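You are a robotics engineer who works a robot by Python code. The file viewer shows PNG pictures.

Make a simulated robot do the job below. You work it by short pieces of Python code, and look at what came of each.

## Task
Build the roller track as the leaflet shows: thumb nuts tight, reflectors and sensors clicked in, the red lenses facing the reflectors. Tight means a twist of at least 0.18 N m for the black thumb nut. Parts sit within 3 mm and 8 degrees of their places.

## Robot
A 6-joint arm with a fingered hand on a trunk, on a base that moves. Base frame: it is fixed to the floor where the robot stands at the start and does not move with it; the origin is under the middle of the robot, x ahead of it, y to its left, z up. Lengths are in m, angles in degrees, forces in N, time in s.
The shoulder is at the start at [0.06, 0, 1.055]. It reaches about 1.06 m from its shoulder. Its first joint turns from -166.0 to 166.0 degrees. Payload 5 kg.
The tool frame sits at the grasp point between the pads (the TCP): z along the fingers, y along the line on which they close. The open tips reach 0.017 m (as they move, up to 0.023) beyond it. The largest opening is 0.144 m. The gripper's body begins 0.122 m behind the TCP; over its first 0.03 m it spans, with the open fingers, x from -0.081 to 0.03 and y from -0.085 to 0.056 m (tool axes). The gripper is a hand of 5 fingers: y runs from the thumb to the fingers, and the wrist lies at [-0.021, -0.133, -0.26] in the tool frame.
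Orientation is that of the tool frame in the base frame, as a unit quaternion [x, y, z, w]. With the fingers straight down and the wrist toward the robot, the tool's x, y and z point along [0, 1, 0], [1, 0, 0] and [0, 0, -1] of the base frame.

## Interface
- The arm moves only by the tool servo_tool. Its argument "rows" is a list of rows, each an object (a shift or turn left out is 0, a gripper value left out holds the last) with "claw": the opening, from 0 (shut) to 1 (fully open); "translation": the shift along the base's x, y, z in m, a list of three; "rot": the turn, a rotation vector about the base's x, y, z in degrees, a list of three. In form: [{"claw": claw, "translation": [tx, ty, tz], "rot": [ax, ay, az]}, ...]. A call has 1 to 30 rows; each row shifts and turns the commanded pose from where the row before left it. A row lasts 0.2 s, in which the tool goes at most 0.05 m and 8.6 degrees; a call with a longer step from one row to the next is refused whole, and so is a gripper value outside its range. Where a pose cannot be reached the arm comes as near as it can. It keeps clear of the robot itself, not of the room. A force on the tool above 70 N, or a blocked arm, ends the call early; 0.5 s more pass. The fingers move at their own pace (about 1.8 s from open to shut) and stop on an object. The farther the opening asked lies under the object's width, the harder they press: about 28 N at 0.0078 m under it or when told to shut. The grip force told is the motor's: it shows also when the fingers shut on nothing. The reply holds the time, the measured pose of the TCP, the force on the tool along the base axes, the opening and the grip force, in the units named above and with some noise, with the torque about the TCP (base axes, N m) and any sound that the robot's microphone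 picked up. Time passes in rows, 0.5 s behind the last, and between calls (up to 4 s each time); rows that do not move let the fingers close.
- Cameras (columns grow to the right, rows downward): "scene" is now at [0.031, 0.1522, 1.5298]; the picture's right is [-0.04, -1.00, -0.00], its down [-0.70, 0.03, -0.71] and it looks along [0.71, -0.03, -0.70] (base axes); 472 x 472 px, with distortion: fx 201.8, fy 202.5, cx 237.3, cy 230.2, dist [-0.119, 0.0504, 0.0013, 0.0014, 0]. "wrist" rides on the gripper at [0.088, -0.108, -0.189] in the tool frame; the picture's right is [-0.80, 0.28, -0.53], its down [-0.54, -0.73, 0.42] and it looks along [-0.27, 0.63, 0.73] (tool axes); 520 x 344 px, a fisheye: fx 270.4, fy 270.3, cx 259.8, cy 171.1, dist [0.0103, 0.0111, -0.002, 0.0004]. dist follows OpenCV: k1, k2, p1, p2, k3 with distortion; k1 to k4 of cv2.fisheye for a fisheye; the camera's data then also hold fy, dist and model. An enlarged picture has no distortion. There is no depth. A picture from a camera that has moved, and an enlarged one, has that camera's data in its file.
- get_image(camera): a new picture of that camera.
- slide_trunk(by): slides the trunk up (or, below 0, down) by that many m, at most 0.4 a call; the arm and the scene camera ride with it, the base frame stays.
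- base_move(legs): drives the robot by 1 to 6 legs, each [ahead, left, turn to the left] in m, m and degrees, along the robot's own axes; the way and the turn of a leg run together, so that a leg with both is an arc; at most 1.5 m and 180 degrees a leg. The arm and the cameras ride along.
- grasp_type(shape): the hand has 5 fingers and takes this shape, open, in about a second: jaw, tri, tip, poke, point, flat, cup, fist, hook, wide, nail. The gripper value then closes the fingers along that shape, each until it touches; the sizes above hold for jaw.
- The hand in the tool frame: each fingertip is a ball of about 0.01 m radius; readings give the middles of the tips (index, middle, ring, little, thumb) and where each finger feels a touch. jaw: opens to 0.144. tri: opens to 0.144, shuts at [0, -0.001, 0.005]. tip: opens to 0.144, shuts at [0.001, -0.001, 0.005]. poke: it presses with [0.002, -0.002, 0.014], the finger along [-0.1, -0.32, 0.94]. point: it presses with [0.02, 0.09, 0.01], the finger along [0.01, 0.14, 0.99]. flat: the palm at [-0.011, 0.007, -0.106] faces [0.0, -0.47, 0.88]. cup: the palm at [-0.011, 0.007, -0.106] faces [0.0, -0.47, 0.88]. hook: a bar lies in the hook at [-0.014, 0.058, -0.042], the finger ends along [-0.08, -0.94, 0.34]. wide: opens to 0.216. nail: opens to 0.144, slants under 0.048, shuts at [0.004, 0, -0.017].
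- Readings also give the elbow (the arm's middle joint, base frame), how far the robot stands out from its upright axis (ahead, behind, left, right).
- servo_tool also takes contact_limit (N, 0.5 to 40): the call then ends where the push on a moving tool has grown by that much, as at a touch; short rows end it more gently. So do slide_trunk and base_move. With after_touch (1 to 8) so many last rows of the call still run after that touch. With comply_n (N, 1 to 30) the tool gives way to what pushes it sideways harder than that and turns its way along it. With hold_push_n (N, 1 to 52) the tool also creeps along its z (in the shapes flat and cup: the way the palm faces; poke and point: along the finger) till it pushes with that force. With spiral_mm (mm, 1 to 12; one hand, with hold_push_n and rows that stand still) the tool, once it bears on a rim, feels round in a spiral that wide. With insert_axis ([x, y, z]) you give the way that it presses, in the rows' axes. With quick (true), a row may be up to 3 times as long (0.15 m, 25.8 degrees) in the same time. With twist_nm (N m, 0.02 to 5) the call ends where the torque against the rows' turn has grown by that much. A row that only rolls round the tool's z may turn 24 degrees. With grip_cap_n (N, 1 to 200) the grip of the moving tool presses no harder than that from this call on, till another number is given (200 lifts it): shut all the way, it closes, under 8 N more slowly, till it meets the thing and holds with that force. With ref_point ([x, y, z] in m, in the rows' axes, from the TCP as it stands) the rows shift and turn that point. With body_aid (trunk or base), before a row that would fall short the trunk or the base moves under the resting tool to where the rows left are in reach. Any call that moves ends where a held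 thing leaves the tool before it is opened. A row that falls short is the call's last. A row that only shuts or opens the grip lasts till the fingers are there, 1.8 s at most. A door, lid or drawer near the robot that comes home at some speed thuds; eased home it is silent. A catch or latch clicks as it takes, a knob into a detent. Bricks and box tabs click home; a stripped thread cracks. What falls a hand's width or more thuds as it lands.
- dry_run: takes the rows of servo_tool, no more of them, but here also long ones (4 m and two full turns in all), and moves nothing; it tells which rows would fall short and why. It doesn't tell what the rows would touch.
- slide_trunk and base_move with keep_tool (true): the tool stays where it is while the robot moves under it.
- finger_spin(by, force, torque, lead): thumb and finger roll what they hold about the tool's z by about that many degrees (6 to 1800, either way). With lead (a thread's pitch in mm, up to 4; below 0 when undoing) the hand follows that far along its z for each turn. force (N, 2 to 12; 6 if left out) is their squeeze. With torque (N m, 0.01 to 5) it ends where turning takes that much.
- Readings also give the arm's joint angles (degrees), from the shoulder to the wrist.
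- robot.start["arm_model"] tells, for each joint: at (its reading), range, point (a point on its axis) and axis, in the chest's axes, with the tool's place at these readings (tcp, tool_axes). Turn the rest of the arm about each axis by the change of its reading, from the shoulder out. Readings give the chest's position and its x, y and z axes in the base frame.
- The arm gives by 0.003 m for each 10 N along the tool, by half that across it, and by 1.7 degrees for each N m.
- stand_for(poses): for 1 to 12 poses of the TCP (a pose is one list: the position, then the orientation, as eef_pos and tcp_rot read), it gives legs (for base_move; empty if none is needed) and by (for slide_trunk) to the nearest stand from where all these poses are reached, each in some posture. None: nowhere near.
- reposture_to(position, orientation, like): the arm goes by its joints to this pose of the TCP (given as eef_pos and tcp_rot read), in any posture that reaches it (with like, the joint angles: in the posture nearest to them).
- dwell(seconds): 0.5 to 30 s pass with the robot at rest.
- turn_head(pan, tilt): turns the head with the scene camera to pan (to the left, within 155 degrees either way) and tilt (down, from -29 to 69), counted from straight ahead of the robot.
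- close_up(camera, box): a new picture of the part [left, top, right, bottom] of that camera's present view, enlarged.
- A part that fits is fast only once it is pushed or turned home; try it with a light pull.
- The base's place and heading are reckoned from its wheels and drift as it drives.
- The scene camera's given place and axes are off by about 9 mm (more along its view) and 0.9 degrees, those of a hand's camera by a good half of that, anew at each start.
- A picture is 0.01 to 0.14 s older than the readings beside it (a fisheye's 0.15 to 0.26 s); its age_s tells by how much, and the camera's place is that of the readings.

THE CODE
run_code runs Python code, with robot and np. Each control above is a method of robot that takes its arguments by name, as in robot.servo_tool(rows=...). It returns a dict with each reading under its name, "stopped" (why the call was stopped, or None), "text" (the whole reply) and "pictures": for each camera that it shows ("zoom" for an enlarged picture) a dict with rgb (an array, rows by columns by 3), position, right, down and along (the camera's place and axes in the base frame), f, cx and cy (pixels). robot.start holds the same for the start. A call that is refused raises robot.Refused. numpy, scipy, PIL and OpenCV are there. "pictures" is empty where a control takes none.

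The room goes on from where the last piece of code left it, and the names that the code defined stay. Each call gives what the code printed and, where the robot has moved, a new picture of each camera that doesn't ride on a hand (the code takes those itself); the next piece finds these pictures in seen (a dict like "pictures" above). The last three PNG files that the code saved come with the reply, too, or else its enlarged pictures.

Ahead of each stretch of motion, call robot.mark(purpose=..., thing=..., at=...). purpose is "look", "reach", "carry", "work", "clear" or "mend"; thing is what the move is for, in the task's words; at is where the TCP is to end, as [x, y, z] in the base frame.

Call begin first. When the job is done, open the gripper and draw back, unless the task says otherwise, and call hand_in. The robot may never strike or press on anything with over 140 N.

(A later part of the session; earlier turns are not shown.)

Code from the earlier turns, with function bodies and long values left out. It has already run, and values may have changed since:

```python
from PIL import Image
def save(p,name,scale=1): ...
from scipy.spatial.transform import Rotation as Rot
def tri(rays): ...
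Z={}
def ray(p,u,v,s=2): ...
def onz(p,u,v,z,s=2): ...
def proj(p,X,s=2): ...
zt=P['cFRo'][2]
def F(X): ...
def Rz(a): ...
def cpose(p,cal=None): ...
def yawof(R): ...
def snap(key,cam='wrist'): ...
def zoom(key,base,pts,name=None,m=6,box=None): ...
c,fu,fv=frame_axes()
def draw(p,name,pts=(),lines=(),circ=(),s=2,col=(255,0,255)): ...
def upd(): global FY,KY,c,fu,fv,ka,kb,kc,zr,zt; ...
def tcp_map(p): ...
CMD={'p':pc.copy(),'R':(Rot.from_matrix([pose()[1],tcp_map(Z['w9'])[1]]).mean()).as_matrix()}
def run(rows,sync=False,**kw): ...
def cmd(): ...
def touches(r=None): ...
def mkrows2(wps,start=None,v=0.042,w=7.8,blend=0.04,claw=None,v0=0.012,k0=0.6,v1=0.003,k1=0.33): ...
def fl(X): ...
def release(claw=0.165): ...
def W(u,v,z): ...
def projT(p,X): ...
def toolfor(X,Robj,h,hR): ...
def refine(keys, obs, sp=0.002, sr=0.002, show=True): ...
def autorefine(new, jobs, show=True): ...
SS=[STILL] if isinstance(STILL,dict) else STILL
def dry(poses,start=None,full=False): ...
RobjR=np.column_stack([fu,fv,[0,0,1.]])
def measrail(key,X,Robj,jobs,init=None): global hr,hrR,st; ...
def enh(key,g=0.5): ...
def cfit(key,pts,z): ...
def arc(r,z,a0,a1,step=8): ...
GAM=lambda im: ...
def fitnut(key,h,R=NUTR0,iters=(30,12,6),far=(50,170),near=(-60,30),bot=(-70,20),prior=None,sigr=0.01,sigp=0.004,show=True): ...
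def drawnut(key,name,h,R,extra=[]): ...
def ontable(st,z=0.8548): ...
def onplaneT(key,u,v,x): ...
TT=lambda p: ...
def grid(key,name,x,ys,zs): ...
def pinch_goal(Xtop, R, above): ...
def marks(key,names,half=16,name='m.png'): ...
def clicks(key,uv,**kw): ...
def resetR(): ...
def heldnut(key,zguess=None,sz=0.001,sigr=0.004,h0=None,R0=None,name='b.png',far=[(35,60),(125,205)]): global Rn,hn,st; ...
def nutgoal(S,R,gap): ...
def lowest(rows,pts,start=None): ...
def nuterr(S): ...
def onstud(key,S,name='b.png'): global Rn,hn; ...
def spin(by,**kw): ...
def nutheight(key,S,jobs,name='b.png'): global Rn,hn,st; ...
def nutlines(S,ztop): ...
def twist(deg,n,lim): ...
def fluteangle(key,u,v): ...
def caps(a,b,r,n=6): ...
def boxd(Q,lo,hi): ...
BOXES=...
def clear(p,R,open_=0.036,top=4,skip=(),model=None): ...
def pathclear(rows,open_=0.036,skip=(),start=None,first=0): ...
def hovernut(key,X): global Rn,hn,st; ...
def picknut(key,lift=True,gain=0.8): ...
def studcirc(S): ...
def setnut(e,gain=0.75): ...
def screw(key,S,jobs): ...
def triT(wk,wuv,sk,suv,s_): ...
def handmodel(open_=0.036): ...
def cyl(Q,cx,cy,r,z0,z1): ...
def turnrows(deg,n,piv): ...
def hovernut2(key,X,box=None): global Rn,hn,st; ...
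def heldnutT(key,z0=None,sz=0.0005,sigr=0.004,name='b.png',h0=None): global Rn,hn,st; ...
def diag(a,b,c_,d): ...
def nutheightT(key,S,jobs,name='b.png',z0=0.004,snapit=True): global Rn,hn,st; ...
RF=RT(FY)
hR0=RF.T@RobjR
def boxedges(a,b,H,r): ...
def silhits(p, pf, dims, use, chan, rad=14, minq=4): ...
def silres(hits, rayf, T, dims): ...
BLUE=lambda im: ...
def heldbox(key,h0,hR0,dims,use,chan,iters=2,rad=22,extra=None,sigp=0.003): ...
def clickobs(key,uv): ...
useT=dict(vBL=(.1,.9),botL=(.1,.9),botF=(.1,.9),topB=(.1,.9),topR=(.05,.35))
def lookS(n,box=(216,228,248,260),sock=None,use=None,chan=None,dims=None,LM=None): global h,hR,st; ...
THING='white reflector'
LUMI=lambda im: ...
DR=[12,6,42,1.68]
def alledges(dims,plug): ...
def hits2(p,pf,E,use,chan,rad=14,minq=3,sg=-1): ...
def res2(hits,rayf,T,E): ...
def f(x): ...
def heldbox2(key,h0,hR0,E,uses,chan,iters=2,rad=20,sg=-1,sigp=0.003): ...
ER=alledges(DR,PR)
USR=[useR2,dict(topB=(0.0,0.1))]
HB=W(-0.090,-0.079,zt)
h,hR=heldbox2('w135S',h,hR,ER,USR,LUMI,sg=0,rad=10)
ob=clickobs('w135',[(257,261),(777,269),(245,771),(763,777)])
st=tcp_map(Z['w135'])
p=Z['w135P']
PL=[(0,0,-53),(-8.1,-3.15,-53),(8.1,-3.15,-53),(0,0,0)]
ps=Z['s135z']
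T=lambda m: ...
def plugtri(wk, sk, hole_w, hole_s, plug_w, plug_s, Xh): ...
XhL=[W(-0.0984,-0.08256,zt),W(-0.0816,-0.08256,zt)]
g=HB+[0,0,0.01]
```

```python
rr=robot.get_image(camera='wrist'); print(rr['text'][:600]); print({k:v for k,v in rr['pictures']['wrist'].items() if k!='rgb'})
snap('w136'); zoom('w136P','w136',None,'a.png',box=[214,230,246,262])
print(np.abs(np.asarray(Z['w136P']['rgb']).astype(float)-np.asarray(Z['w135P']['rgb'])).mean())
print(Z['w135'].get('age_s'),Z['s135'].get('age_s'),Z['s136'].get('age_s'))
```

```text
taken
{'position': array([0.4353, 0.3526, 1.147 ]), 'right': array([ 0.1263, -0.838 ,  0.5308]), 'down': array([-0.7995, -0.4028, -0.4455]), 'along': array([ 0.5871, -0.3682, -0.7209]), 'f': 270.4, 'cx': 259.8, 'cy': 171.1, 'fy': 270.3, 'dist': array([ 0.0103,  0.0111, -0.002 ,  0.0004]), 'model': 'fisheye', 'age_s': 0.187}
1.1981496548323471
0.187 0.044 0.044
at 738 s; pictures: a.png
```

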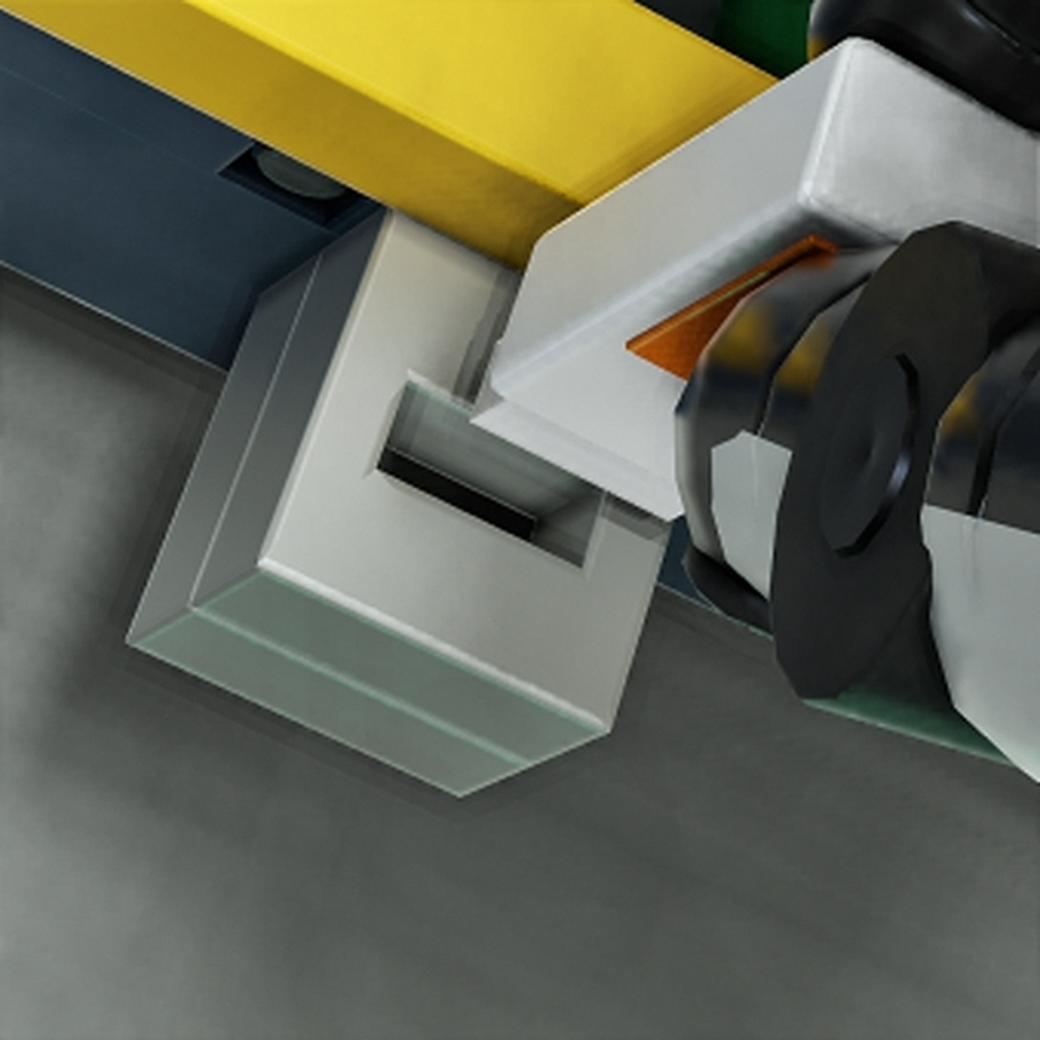

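```python
d=-0.0004*fu-0.0004*fv+np.array([0,0,-0.0065])
r=run([{'translation':fl(d*a)} for a in (.45,.35,.2)]+SS+SS)
LMF=[('w135_m0','screwFL',0.008),('w135_m1','cBLi',0.010),('w135_m2','sockFR',0.012),('w135P',W(-0.1037,-0.0921,zt),0.005)]
def lookR(n,sock,LM):
    global h,hR,st
    k='w%d'%n; snap(k); zoom(k+'S',k,None,None,box=[200,200,280,280])
    h,hR=heldbox2(k+'S',h,hR,ER,USR,LUMI,sg=0,rad=9)
    zoom(k+'P',k,None,None,box=[214,230,246,262])
    st=autorefine(k,LM)
    for m in PL: print(m,F(st[0]+st[1]@(h+hR@(np.array(m)/1000))))
    print('plug px',np.round(projT(Z[k+'P'],h+np.array([(-8,-3.05,-52.9),(8,-3.05,-52.9)])/1000@hR.T),1))
    save(Z[k+'P'],'a.png',2)
    s='s%d'%n; snap(s,'scene'); g=np.array(sock)+[0,0,0.01]; zoom(s+'z',s,[g+0.015,g-0.015],'c.png',m=2)
    print('scene px',np.round([proj(Z[s+'z'],st[0]+st[1]@(h+hR@(np.array(m)/1000))) for m in [(-8,-3.05,-52.9),(8,-3.05,-52.9)]],1))
lookR(137,HB,LMF)
```

```text
t 739.1 p [0.5307 0.2505 0.9528] yaw -10.1 err [0.  0.3 0.2] [-0.12  0.05 -0.25] F [-0.5, -0.4, 0.1] T [0.02, 0.01, 0.01] w 0.0058 g 25.0 ['mean force: [0.42, 0.24, -0.21]', 'touch: [[0.001, 0.0051, 0.0055], -, -, -, [0.0002, -0.0066, 0.0037]]']
w137S 49 rms 0.023 h [ 0.39 -1.38 -3.57] rot [ 1.16 -0.75 -2.42] sd [0.14 0.17 0.26] [0.07 0.08 0.1 ]
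adj [ 0.04 -0.03 -0.01] [ 0.4 -1.1 -0.1] res [ 0.4  0.2 -0.3 -0.4 -0.5  0.4  0.3 -0.1]
(0, 0, -53) [-91.703  -77.6998   3.1941]
(-8.1, -3.15, -53) [-99.8119 -80.8268   3.1793]
(8.1, -3.15, -53) [-83.612  -80.8726   3.1827]
(0, 0, 0) [-91.7149 -77.9193  56.1936]
plug px [[469.3 421.3]
 [670.2 521.4]]
scene px [[405.7 511.7]
 [538.5 523.8]]
at 739 s; pictures: scene, a.png, c.png
```

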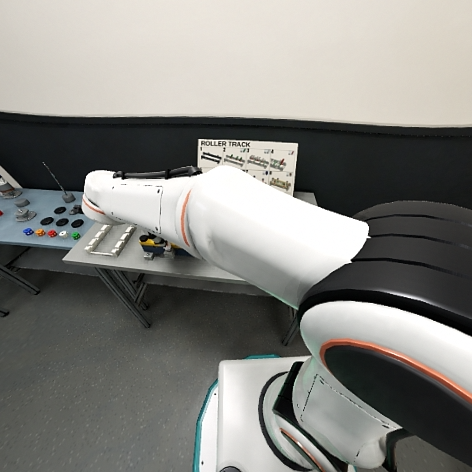

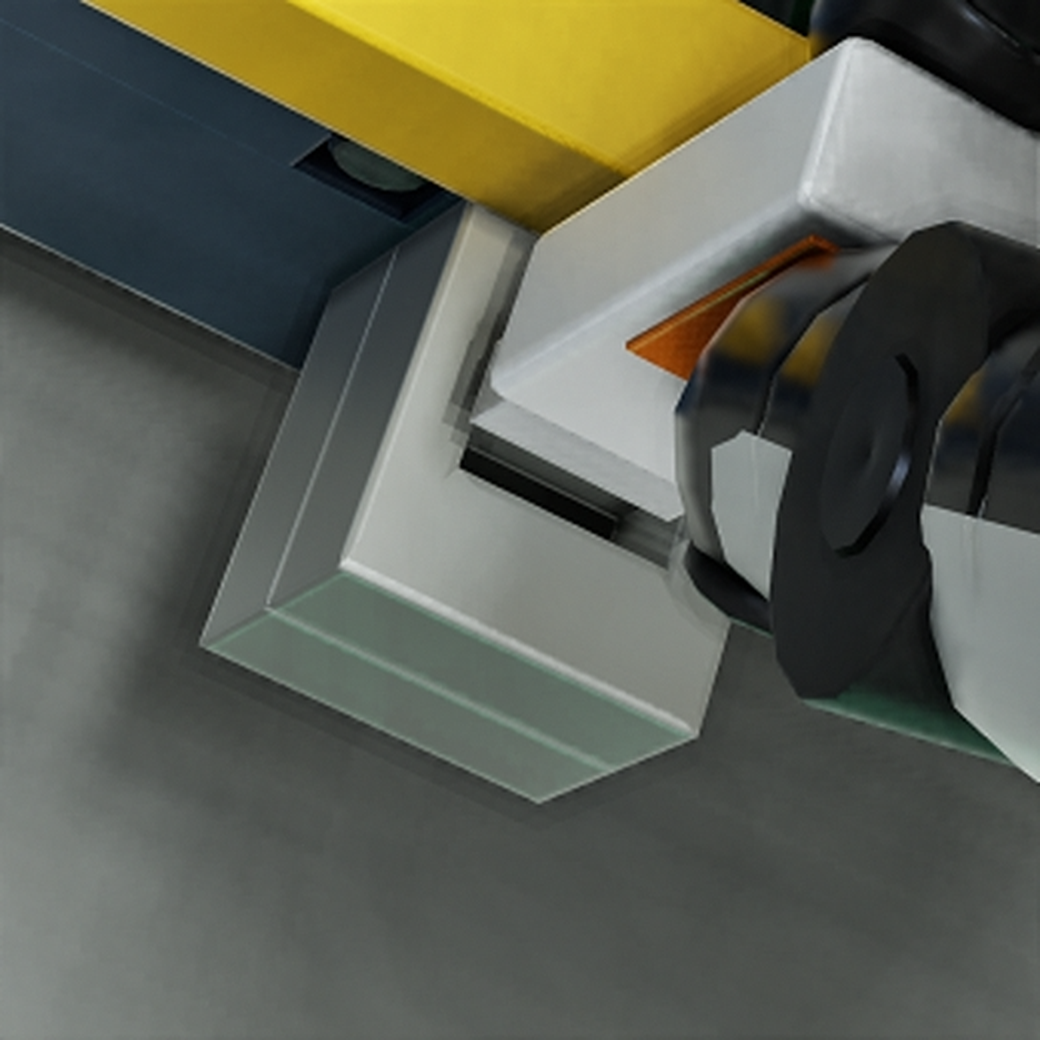

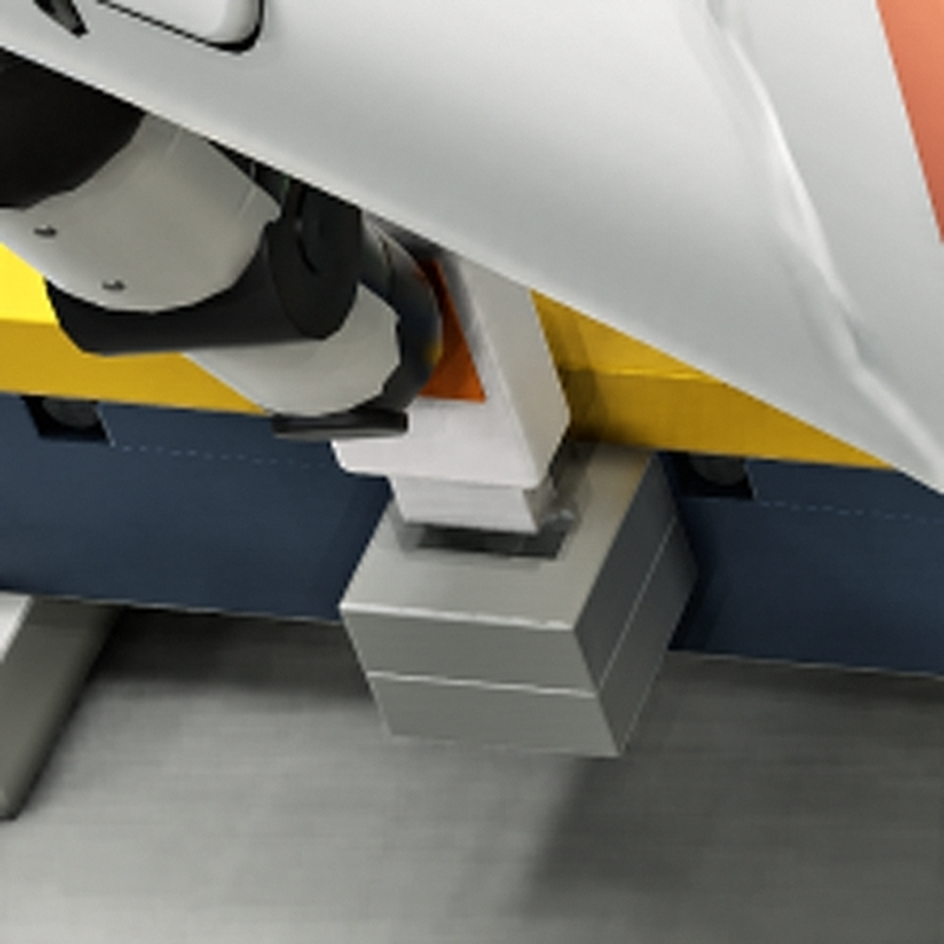

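```python
X=plugtri('w137P','s137z',[(458,467),(667,570)],[(416,546.7),(556,559)],[(470,422),(669,520)],[(405.5,520.5),(536.5,532.5)],XhL)
draw(Z['s137z'],'c.png',pts=XhL,s=2); Image.open('c.png').crop((340,440,600,600)).resize((1040,640),Image.LANCZOS).save('c.png')
```

```text
[-99.62 -80.71   2.66] 0.2
[-83.8  -80.75   2.7 ] 0.25
offsets [1.2 0.2] [-1.6  3.7] centre [-91.71 -77.68   2.68]
at 739 s; pictures: c.png
```

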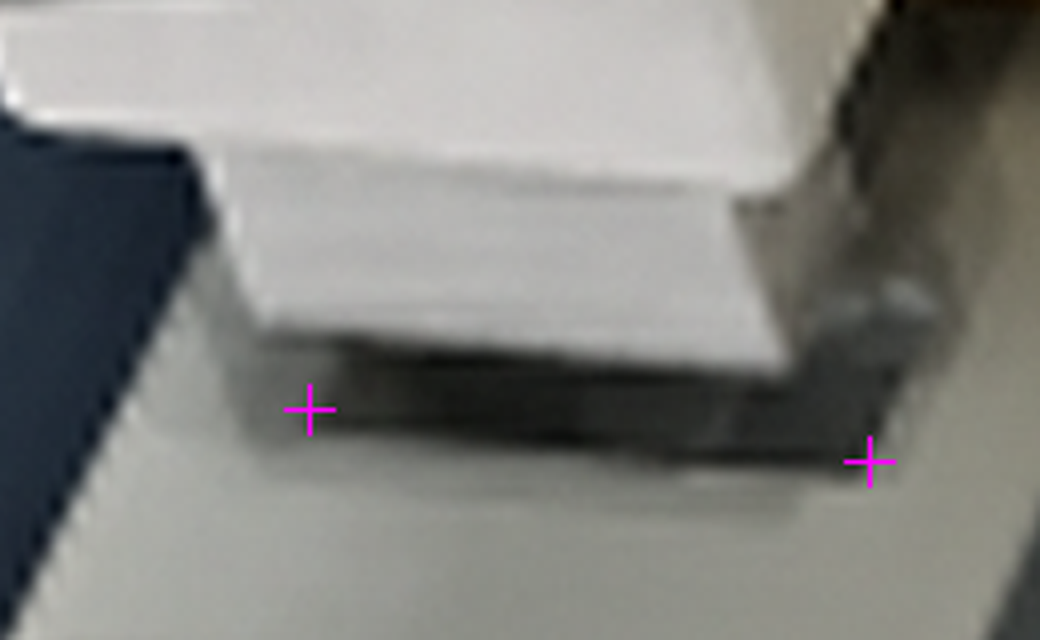

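```python
d=0.7*(0.0017*fu-0.00145*fv)+np.array([0,0,-0.0005])
r=run([{'translation':fl(d*a)} for a in (.6,.4)]+SS+SS)
lookR(138,HB,LMF)
```

```text
t 740.0 p [0.5304 0.2491 0.9515] yaw -10.1 err [ 0.9 -0.  -0.6] [-0.12  0.05 -0.25] F [0.6, -0.8, -0.2] T [0.01, -0.03, 0.03] w 0.0058 g 25.3 ['mean force: [0.38, -0.15, -0.46]', 'touch: [[0.0008, 0.0047, 0.0055], -, -, -, [0.0, -0.0069, 0.004]]']
w138S 49 rms 0.078 h [ 0.54 -1.58 -3.87] rot [ 1.06 -0.86 -2.39] sd [0.16 0.19 0.29] [0.07 0.11 0.11]
adj [-0.01  0.01  0.05] [0.4 0.  1.3] res [ 0.1 -0.4 -0.6  0.1 -0.   0.2  0.5  0.1]
(0, 0, -53) [-90.0774 -79.3554   2.8186]
(-8.1, -3.15, -53) [-98.1891 -82.4749   2.7924]
(8.1, -3.15, -53) [-81.9893 -82.5358   2.8094]
(0, 0, 0) [-90.1341 -79.6522  55.8177]
plug px [[469.8 421.1]
 [671.1 521.3]]
scene px [[414.8 525.9]
 [547.8 538. ]]
at 740 s; pictures: scene, a.png, c.png
```

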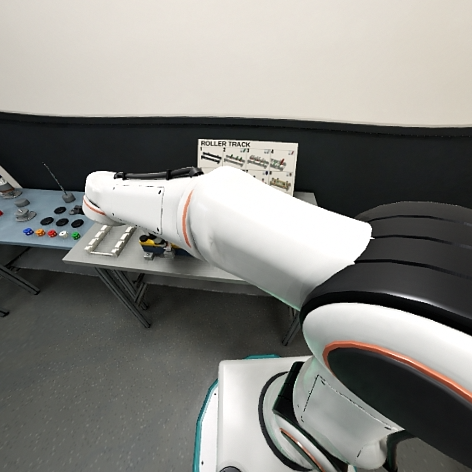

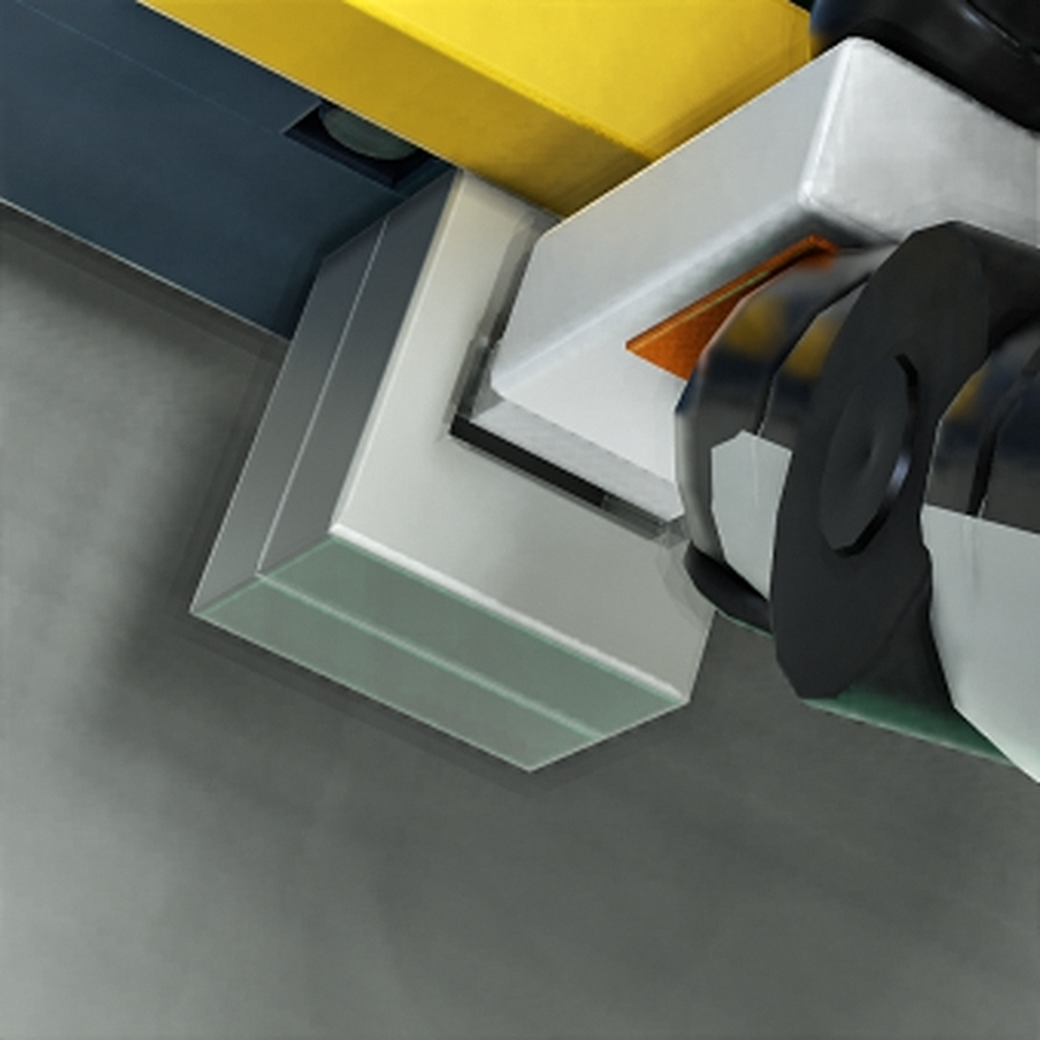

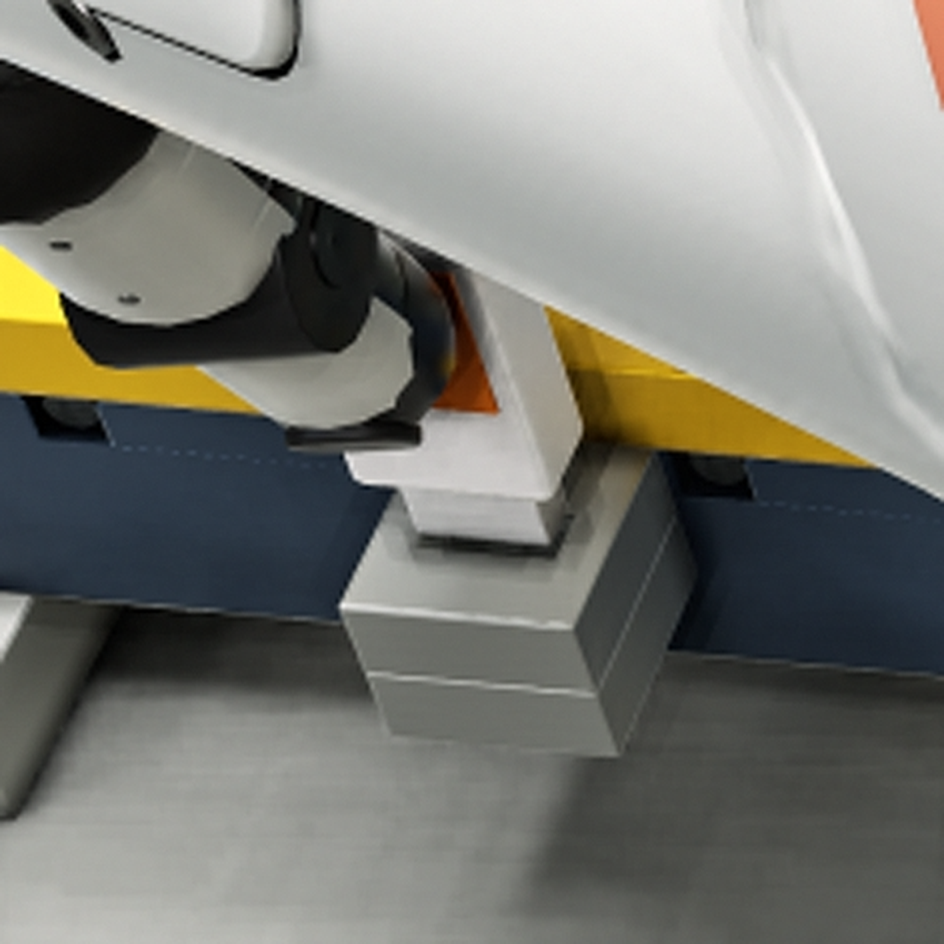

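```python
d=0.0004*fu-0.0002*fv
rows=[{'translation':fl(d*0.5+[0,0,-0.0008])}]*2+[{'translation':[0,0,-0.001]}]*6
r=run(rows+SS+SS,contact_limit=3)
print(r['stopped'])
lookR(139,HB,LMF)
```

```text
t 742.2 p [0.5295 0.2496 0.946 ] yaw -10.1 err [0.3 0.8 1.5] [-0.12  0.05 -0.25] F [-0.4, -0.6, -0.5] T [0.02, 0.02, 0.01] w 0.006 g 25.2 ['mean force: [-0.07, 0.1, 0.07]', 'touch: [[0.0002, 0.0053, 0.0065], -, -, -, [0.0012, -0.0067, 0.0034]]']
None
w139S 45 rms 0.101 h [ 0.66 -1.67 -3.44] rot [ 0.24 -0.82 -0.78] sd [0.16 0.2  0.31] [0.08 0.1  0.13]
adj [ 0.02  0.   -0.11] [0.8 0.1 0. ] res [ 0.2 -0.5 -0.3  0.3 -0.1  0.6  0.2 -0.1]
(0, 0, -53) [-90.1482 -79.1833  -4.1917]
(-8.1, -3.15, -53) [-98.3435 -82.0755  -4.252 ]
(8.1, -3.15, -53) [-82.1516 -82.5869  -4.2507]
(0, 0, 0) [-90.184  -80.1863  48.7988]
plug px [[468.1 409.5]
 [666.8 515.7]]
scene px [[429.8 561.7]
 [560.3 576.8]]
at 742 s; pictures: scene, a.png, c.png
```

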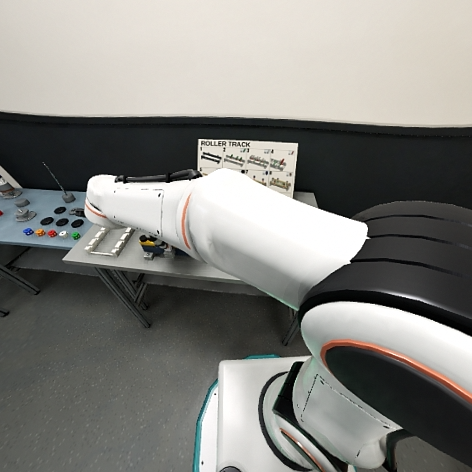

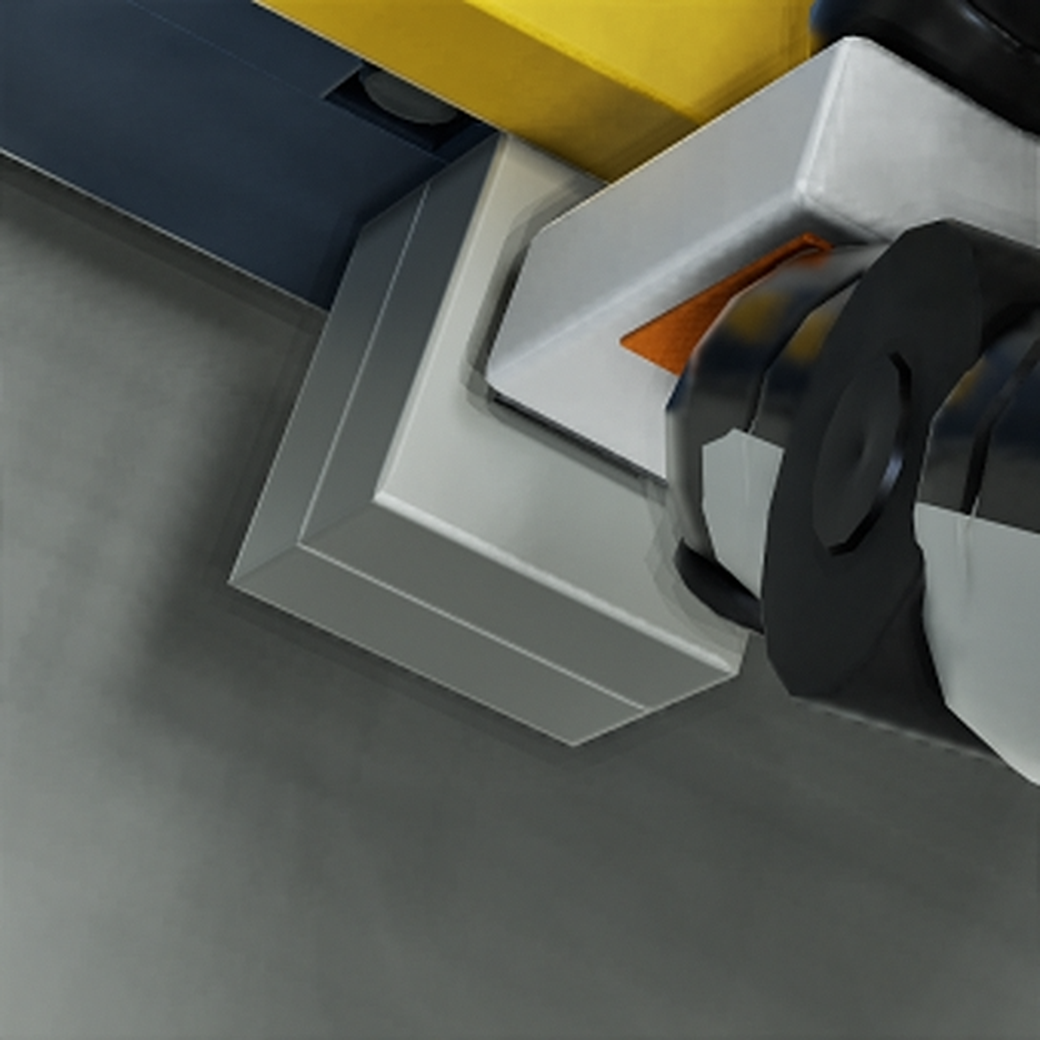

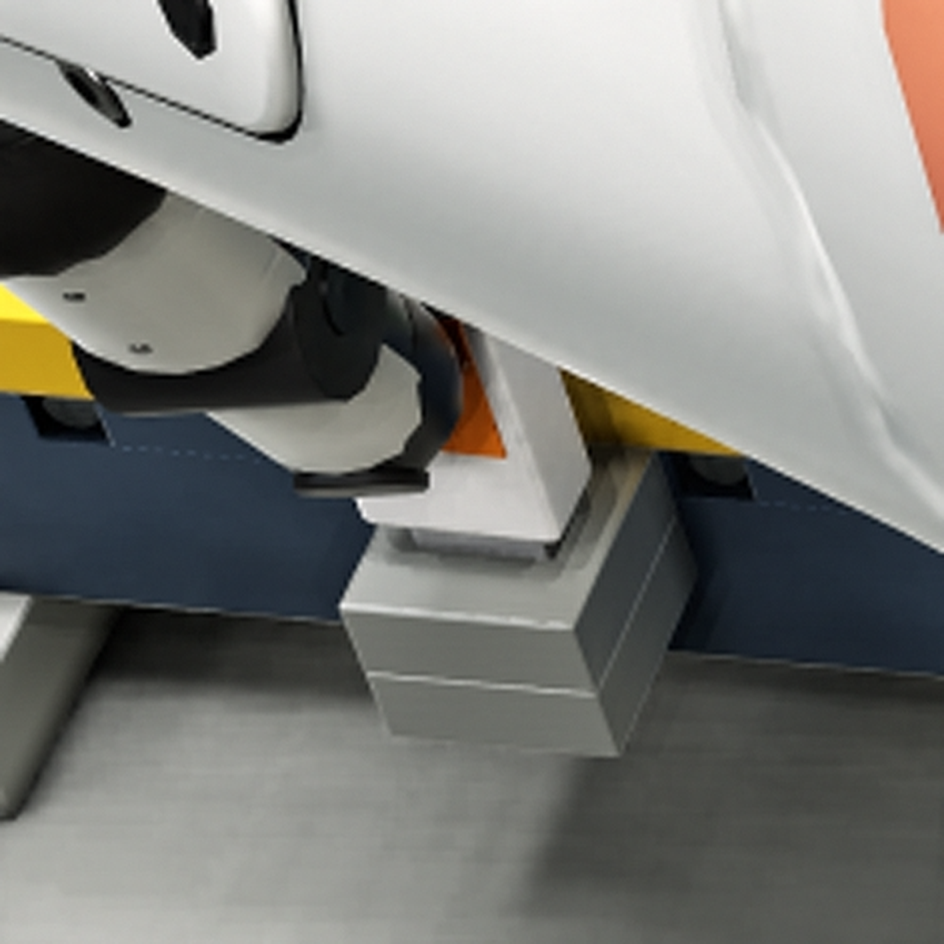

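```python
robot.mark(purpose='work',thing=THING,at=fl(CMD['p']-[0,0,0.007]))
d=0.0005*fv
rows=[{'translation':fl(d/3+[0,0,-0.0015])}]*3+[{'translation':[0,0,-0.001]}]*9
r=run(rows+SS,contact_limit=16)
print(r['stopped'])
snap('s140','scene'); g=HB+[0,0,0.01]; zoom('s140z','s140',[g+0.015,g-0.015],'c.png',m=2)
```

```text
t 745.0 p [0.5294 0.2499 0.9383] yaw -10.2 err [-0.3  1.2  7.3] [ 0.18 -0.3  -0.33] F [-0.7, -1.9, 14.5] T [-0.01, 0.06, 0.0] w 0.006 g 24.7 ['touch: [[0.0006, 0.0054, 0.0049], -, -, -, [0.0017, -0.0063, 0.0038]]', 'heard: snap']
None
at 745 s; pictures: scene, c.png
```

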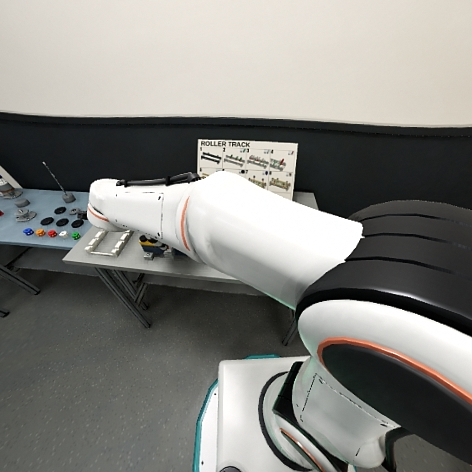

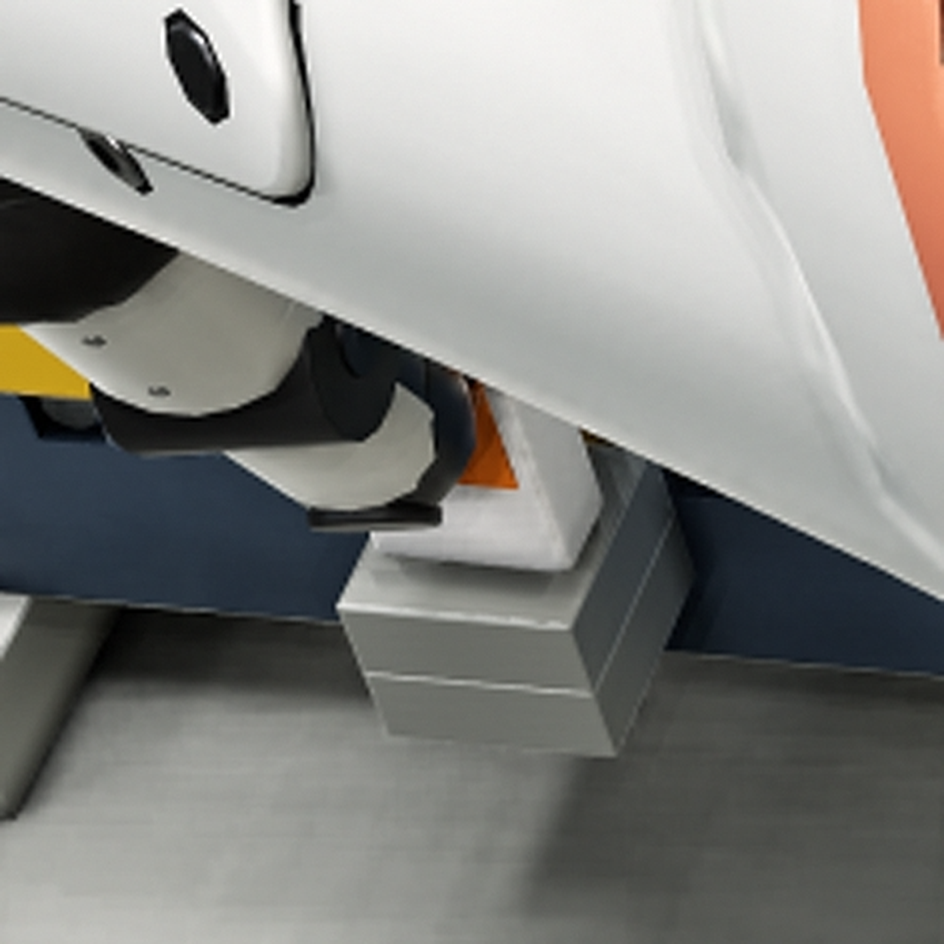

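```python
rows=[{'translation':[0,0,z]} for z in (0.003,0.003,0.0025,0.0014,0.0008)]
r=run(rows+SS+SS)
```

```text
t 746.5 p [0.5305 0.2488 0.9405] yaw -10.2 err [ 0.8  0.1 -1.2] [-0.03  0.12 -0.33] F [2.1, 0.3, -6.1] T [-0.02, -0.01, 0.02] w 0.006 g 24.6 ['mean force: [1.55, 0.04, -5.57]', 'touch: [[0.0007, 0.0046, 0.0051], -, -, -, [0.0012, -0.0073, 0.0033]]']
at 747 s; pictures: scene
```

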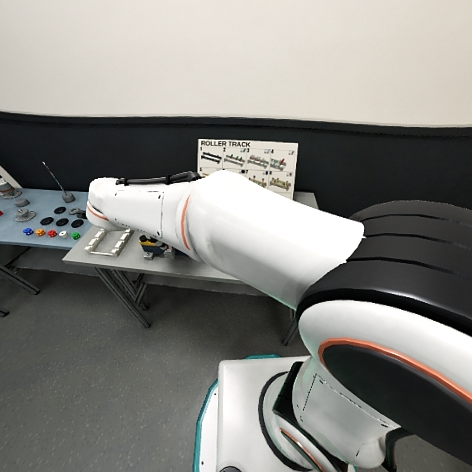

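```python
release(0.15)
BOXES['refL']=((-102,-85,0),(-78,-73,42))
g=W(0.3658,0.0562,zt-0.003)
hov=g+[0,0,0.022]
wps=[(CMD['p']+[0,0,0.040],None),(W(0.340,0.050,zt+0.072),Rz(0.6)@RF),(g+[0,0,0.045],None),(hov,None)]
rows=mkrows2(wps,blend=[0.016,0.03,0.015])
print(len(rows),pathclear(rows,open_=0.024,skip=('refR',),first=3),robot.dry_run(rows=rows)['text'].split('\n')[0])
robot.mark(purpose='reach',thing=THING,at=fl(g))
r=run(rows+SS)
snap('w141'); zoom('w141S','w141',None,'a.png',box=[195,200,275,280])
st=autorefine('w141',[('w131_m0','trayscrew',0.006),('w131_m1','cBRi',0.008)])
print(F(st[0]),yawof(st[1])-FY)
h,hR=heldbox('w141S',st[1].T@(W(0.3653,0.0568,0.899)-st[0]),st[1].T@RobjR,DR,useT,LUMI)
```

```text
t 749.0 p [0.5277 0.2497 0.9409] yaw -10.3 err [-2.   1.  -0.8] [ 0.05  0.04 -0.41] F [0.0, 0.4, 0.0] T [0.01, -0.03, 0.01] w 0.0245 g 0.1 ['mean force: [0.52, -0.01, -0.42]']
19 (51.3, 'nutBR', 8) every row is in reach
t 753.4 p [ 0.6025 -0.2225  0.9201] yaw -7.9 err [-0.3 -2.5  0.6] [ 0.09  0.08 -0.77] F [-0.2, -0.3, 0.6] T [-0.01, -0.02, 0.01] w 0.0245 g 0.0 []
adj [ 0.04  0.02 -0.08] [ 1.8 -0.5 -0.5] res [-0.6  0.5  0.6 -0.5]
[366.6503  57.2813  19.9581] -0.23000201114795882
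w141S 35 rms 0.006 h [ 1.66 -0.22 20.88] rot [-0.2  -0.37 -0.13] sd [0.15 0.19 0.32] [0.09 0.1  0.14]
at 753 s; pictures: scene, a.png
```

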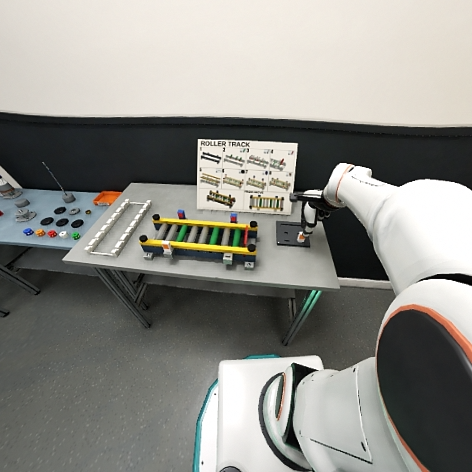

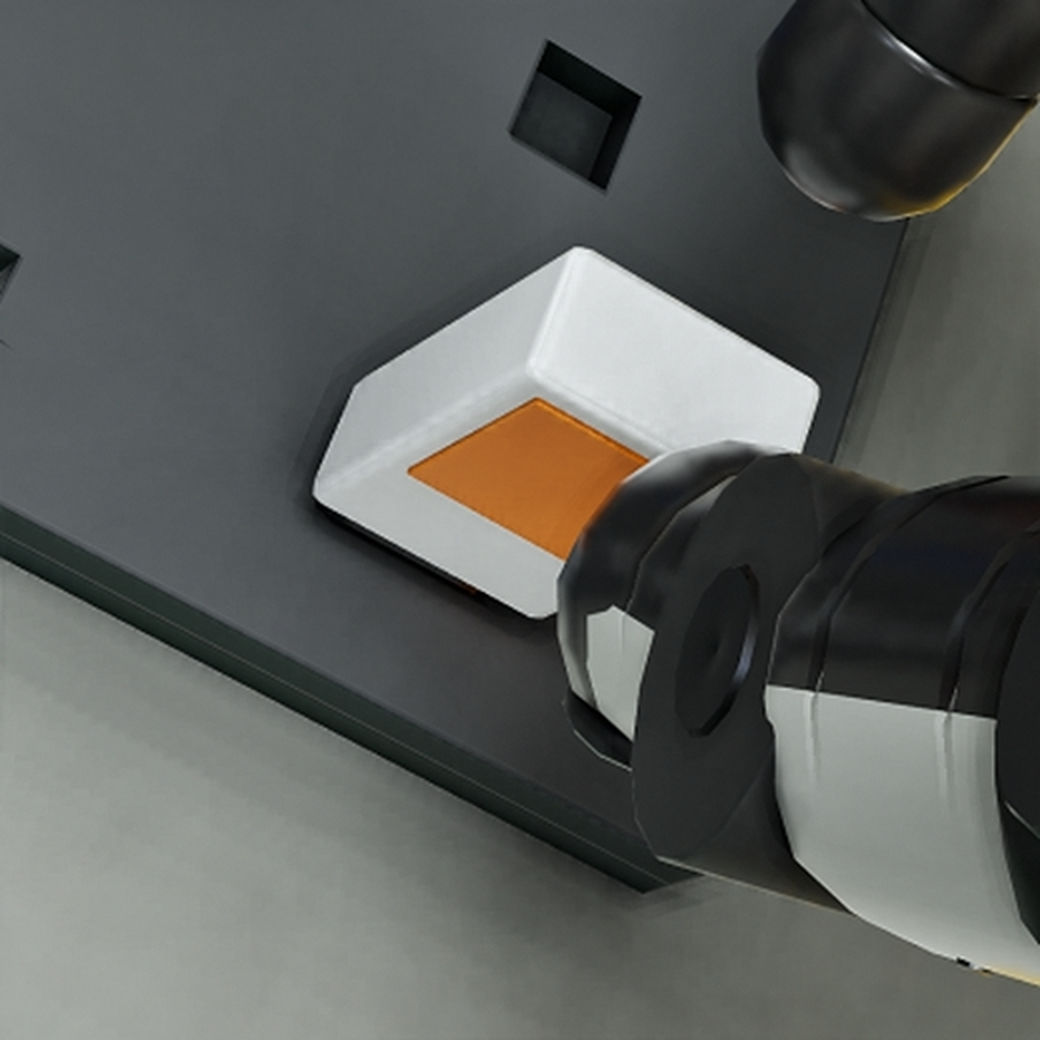

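```python
e=h-np.array([0.0005,-0.0005,-0.0018]); e[0]*=0.2; d=st[1]@e; print(d*1000)
rows=mkrows2([(CMD['p']+d,Rz(0.3)@CMD['R'])],v=0.005,v0=0.004,v1=0.002)
r=run(rows+SS,contact_limit=4)
snap('w142'); zoom('w142S','w142',None,'a.png',box=[200,195,280,275])
h,hR=heldbox('w142S',np.array([0.0005,-0.0005,-0.0018]),hR0,DR,dict(vBL=(.1,.9),botL=(.1,.9),botF=(.05,.5),topB=(.1,.95),topR=(.05,.55)),LUMI)
if r['stopped'] is None and abs(h[0]-0.0005)<0.002 and abs(h[1]+0.0005)<0.0015:
    r=run([{'claw':0.0}],grip_cap_n=25)
    t=touches()
    if t[0] is not None and t[4] is not None and 0.010<t[0][1]-t[4][1]<0.014:
        robot.mark(purpose='carry',thing=THING,at=fl(W(0.110,-0.079,zt+0.040)))
        rows=[{'translation':[0,0,z]} for z in (0.003,0.005,0.007,0.009,0.010,0.009,0.006)]
        r=run(rows+SS)
        snap('w143'); zoom('w143S','w143',None,'a.png',box=[200,195,280,275])
        h,hR=heldbox2('w143S',np.array([0.0,-0.001,-0.0034]),Rot.from_rotvec(np.radians([1.2,-0.6,-2.5])).as_matrix()@hR0,ER,USR,LUMI)
```

```text
[  0.2968   0.2572 -22.6833]
t 755.0 p [ 0.6031 -0.2208  0.8971] yaw -7.4 err [-0.  -1.1  0.3] [ 0.09  0.08 -0.59] F [0.4, -1.3, 0.0] T [-0.02, -0.02, 0.0] w 0.0245 g 0.2 []
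w142S 35 rms 0.008 h [ 0.82 -1.   -1.14] rot [-0.15 -0.35  0.43] sd [0.15 0.19 0.28] [0.1  0.11 0.17]
t 756.5 p [ 0.6031 -0.2208  0.8971] yaw -7.4 err [-0.  -1.1  0.3] [ 0.09  0.08 -0.59] F [-0.2, 0.4, -1.0] T [0.0, 0.0, -0.01] w 0.0109 g 25.0 ['mean force: [0.2, 0.21, -0.15]', 'touch: [[0.0005, 0.0068, 0.0055], -, -, -, [0.0003, -0.0051, 0.0039]]']
t 758.3 p [ 0.6038 -0.2188  0.9455] yaw -7.4 err [ 0.7  0.9 -0.3] [ 0.09  0.08 -0.59] F [0.3, -0.3, -0.8] T [-0.02, 0.01, 0.0] w 0.0108 g 24.4 ['touch: [[0.0012, 0.0065, 0.0048], -, -, -, [0.0012, -0.0049, 0.0033]]']
w143S 9 rms 0.011 h [ 1.29 -1.91 -4.75] rot [-0.56 -4.12 -0.59] sd [0.62 1.24 2.18] [0.25 4.45 1.81]
at 758 s; pictures: scene, a.png
```

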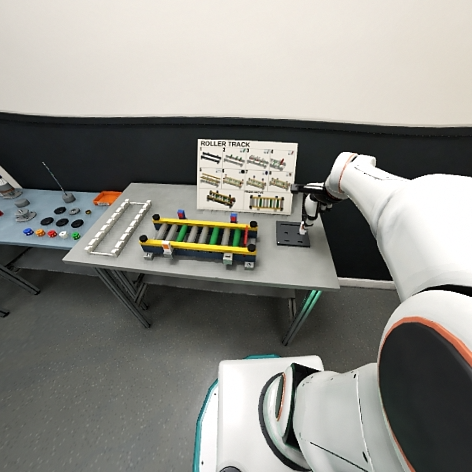

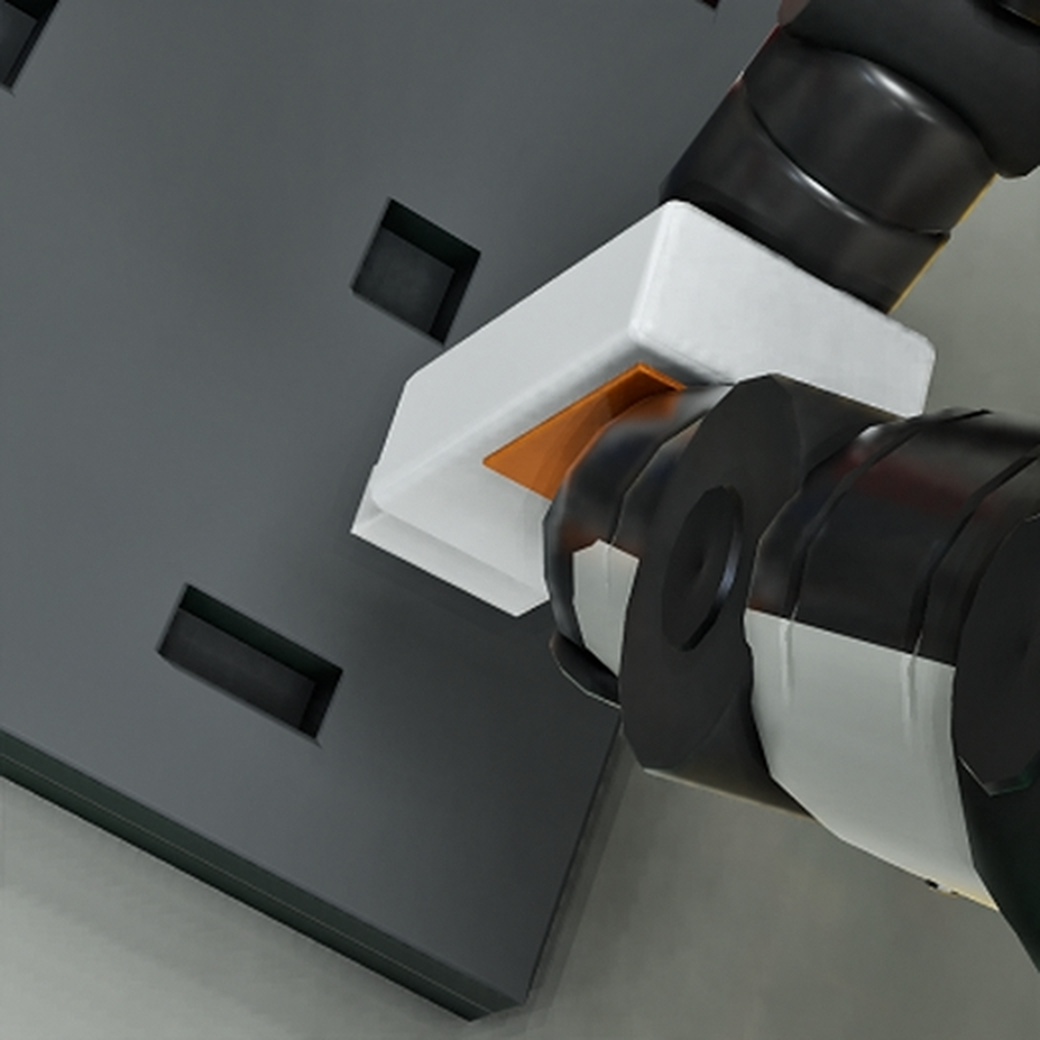

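```python
h,hR=heldbox2('w143S',np.array([0.0015,0.001,-0.0035]),Rot.from_rotvec(np.radians([1.5,-0.6,-1.5])).as_matrix()@hR0,ER,USR,LUMI,iters=3)
print(projT(Z['w143S'],h+np.array([(-8,-3.05,-52.9),(8,-3.05,-52.9)])/1000@hR.T))
HB=W(0.110,-0.07915,zt)
tp,Rp=toolfor(HB+[0,0,0.053+0.008],RobjR,h,hR); Rp=Rz(0.4)@Rp
wps=[(W(0.350,0.050,zt+0.099),None),(W(0.116,-0.076,zt+0.096),Rp),(tp,Rp)]
rows=mkrows2(wps,blend=[0.04,0.022])
pp,RR=cmd()
for i,row in enumerate(rows):
    pp=pp+row['translation']; RR=Rot.from_rotvec(np.radians(row['rot'])).as_matrix()@RR
    print(i,np.round(F(pp+RR@(h+hR@[0,0,-0.053])),0),end='; ')
print(len(rows),pathclear(rows,skip=('refR',)),robot.dry_run(rows=rows)['text'].split('\n')[0], dry([(tp-[0,0,0.026],Rp)]))
```

```text
w143S 49 rms 0.022 h [ 1.8   1.03 -3.32] rot [ 2.15 -0.45 -1.76] sd [0.13 0.16 0.24] [0.07 0.07 0.11]
[[350.5681 530.9944]
 [516.3829 616.8598]]
0 [360.  54.  11.]; 1 [350.  49.  36.]; 2 [318.  33.  49.]; 3 [282.  14.  48.]; 4 [247.  -5.  48.]; 5 [211. -24.  48.]; 6 [177. -42.  47.]; 7 [150. -56.  47.]; 8 [130. -66.  46.]; 9 [118. -74.  41.]; 10 [113. -77.  30.]; 11 [112. -78.  22.]; 12 [111. -78.  16.]; 13 [110. -79.  11.]; 14 [110. -79.   8.]; 15 (49.7, 'railF', 14) every row is in reach every row is in reach
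at 758 s; pictures: scene
```

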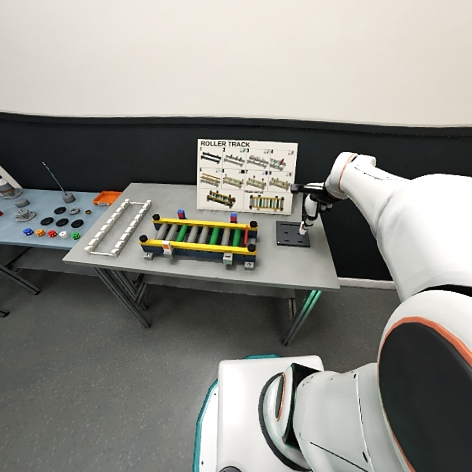

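```python
r=run(rows+SS+SS)
snap('w144'); zoom('w144S','w144',None,None,box=[200,200,280,280])
h,hR=heldbox2('w144S',h,hR,ER,USR,LUMI,sg=0,rad=10)
snap('s144','scene'); g=HB+[0,0,0.01]; zoom('s144z','s144',[g+0.015,g-0.015],'c.png',m=2)
marks('w144',['screwFR','screwFL','cFRo',W(-0.0761,-0.0921,zt)])
zoom('w144P','w144',None,'a.png',box=[214,230,246,262])
```

```text
t 761.8 p [0.5035 0.0499 0.9593] yaw -9.5 err [ 1.7 -0.2  1.2] [ 0.1  -0.02 -0.43] F [-0.5, -0.1, -0.8] T [-0.03, 0.01, 0.03] w 0.0108 g 24.9 ['mean force: [-0.37, -0.09, -0.48]', 'touch: [[0.0003, 0.0061, 0.005], -, -, -, [0.0015, -0.0047, 0.0039]]']
w144S 49 rms 0.081 h [ 2.09  0.95 -3.49] rot [ 2.18 -0.52 -2.26] sd [0.14 0.18 0.27] [0.07 0.09 0.1 ]
0 screwFR [262.5 257. ]
1 screwFL [182.  266.5]
2 cFRo [256.8 257.4]
3 [0.515  0.2378 0.9005] [281.5 267.2]
at 762 s; pictures: scene, c.png, m.png, a.png
```

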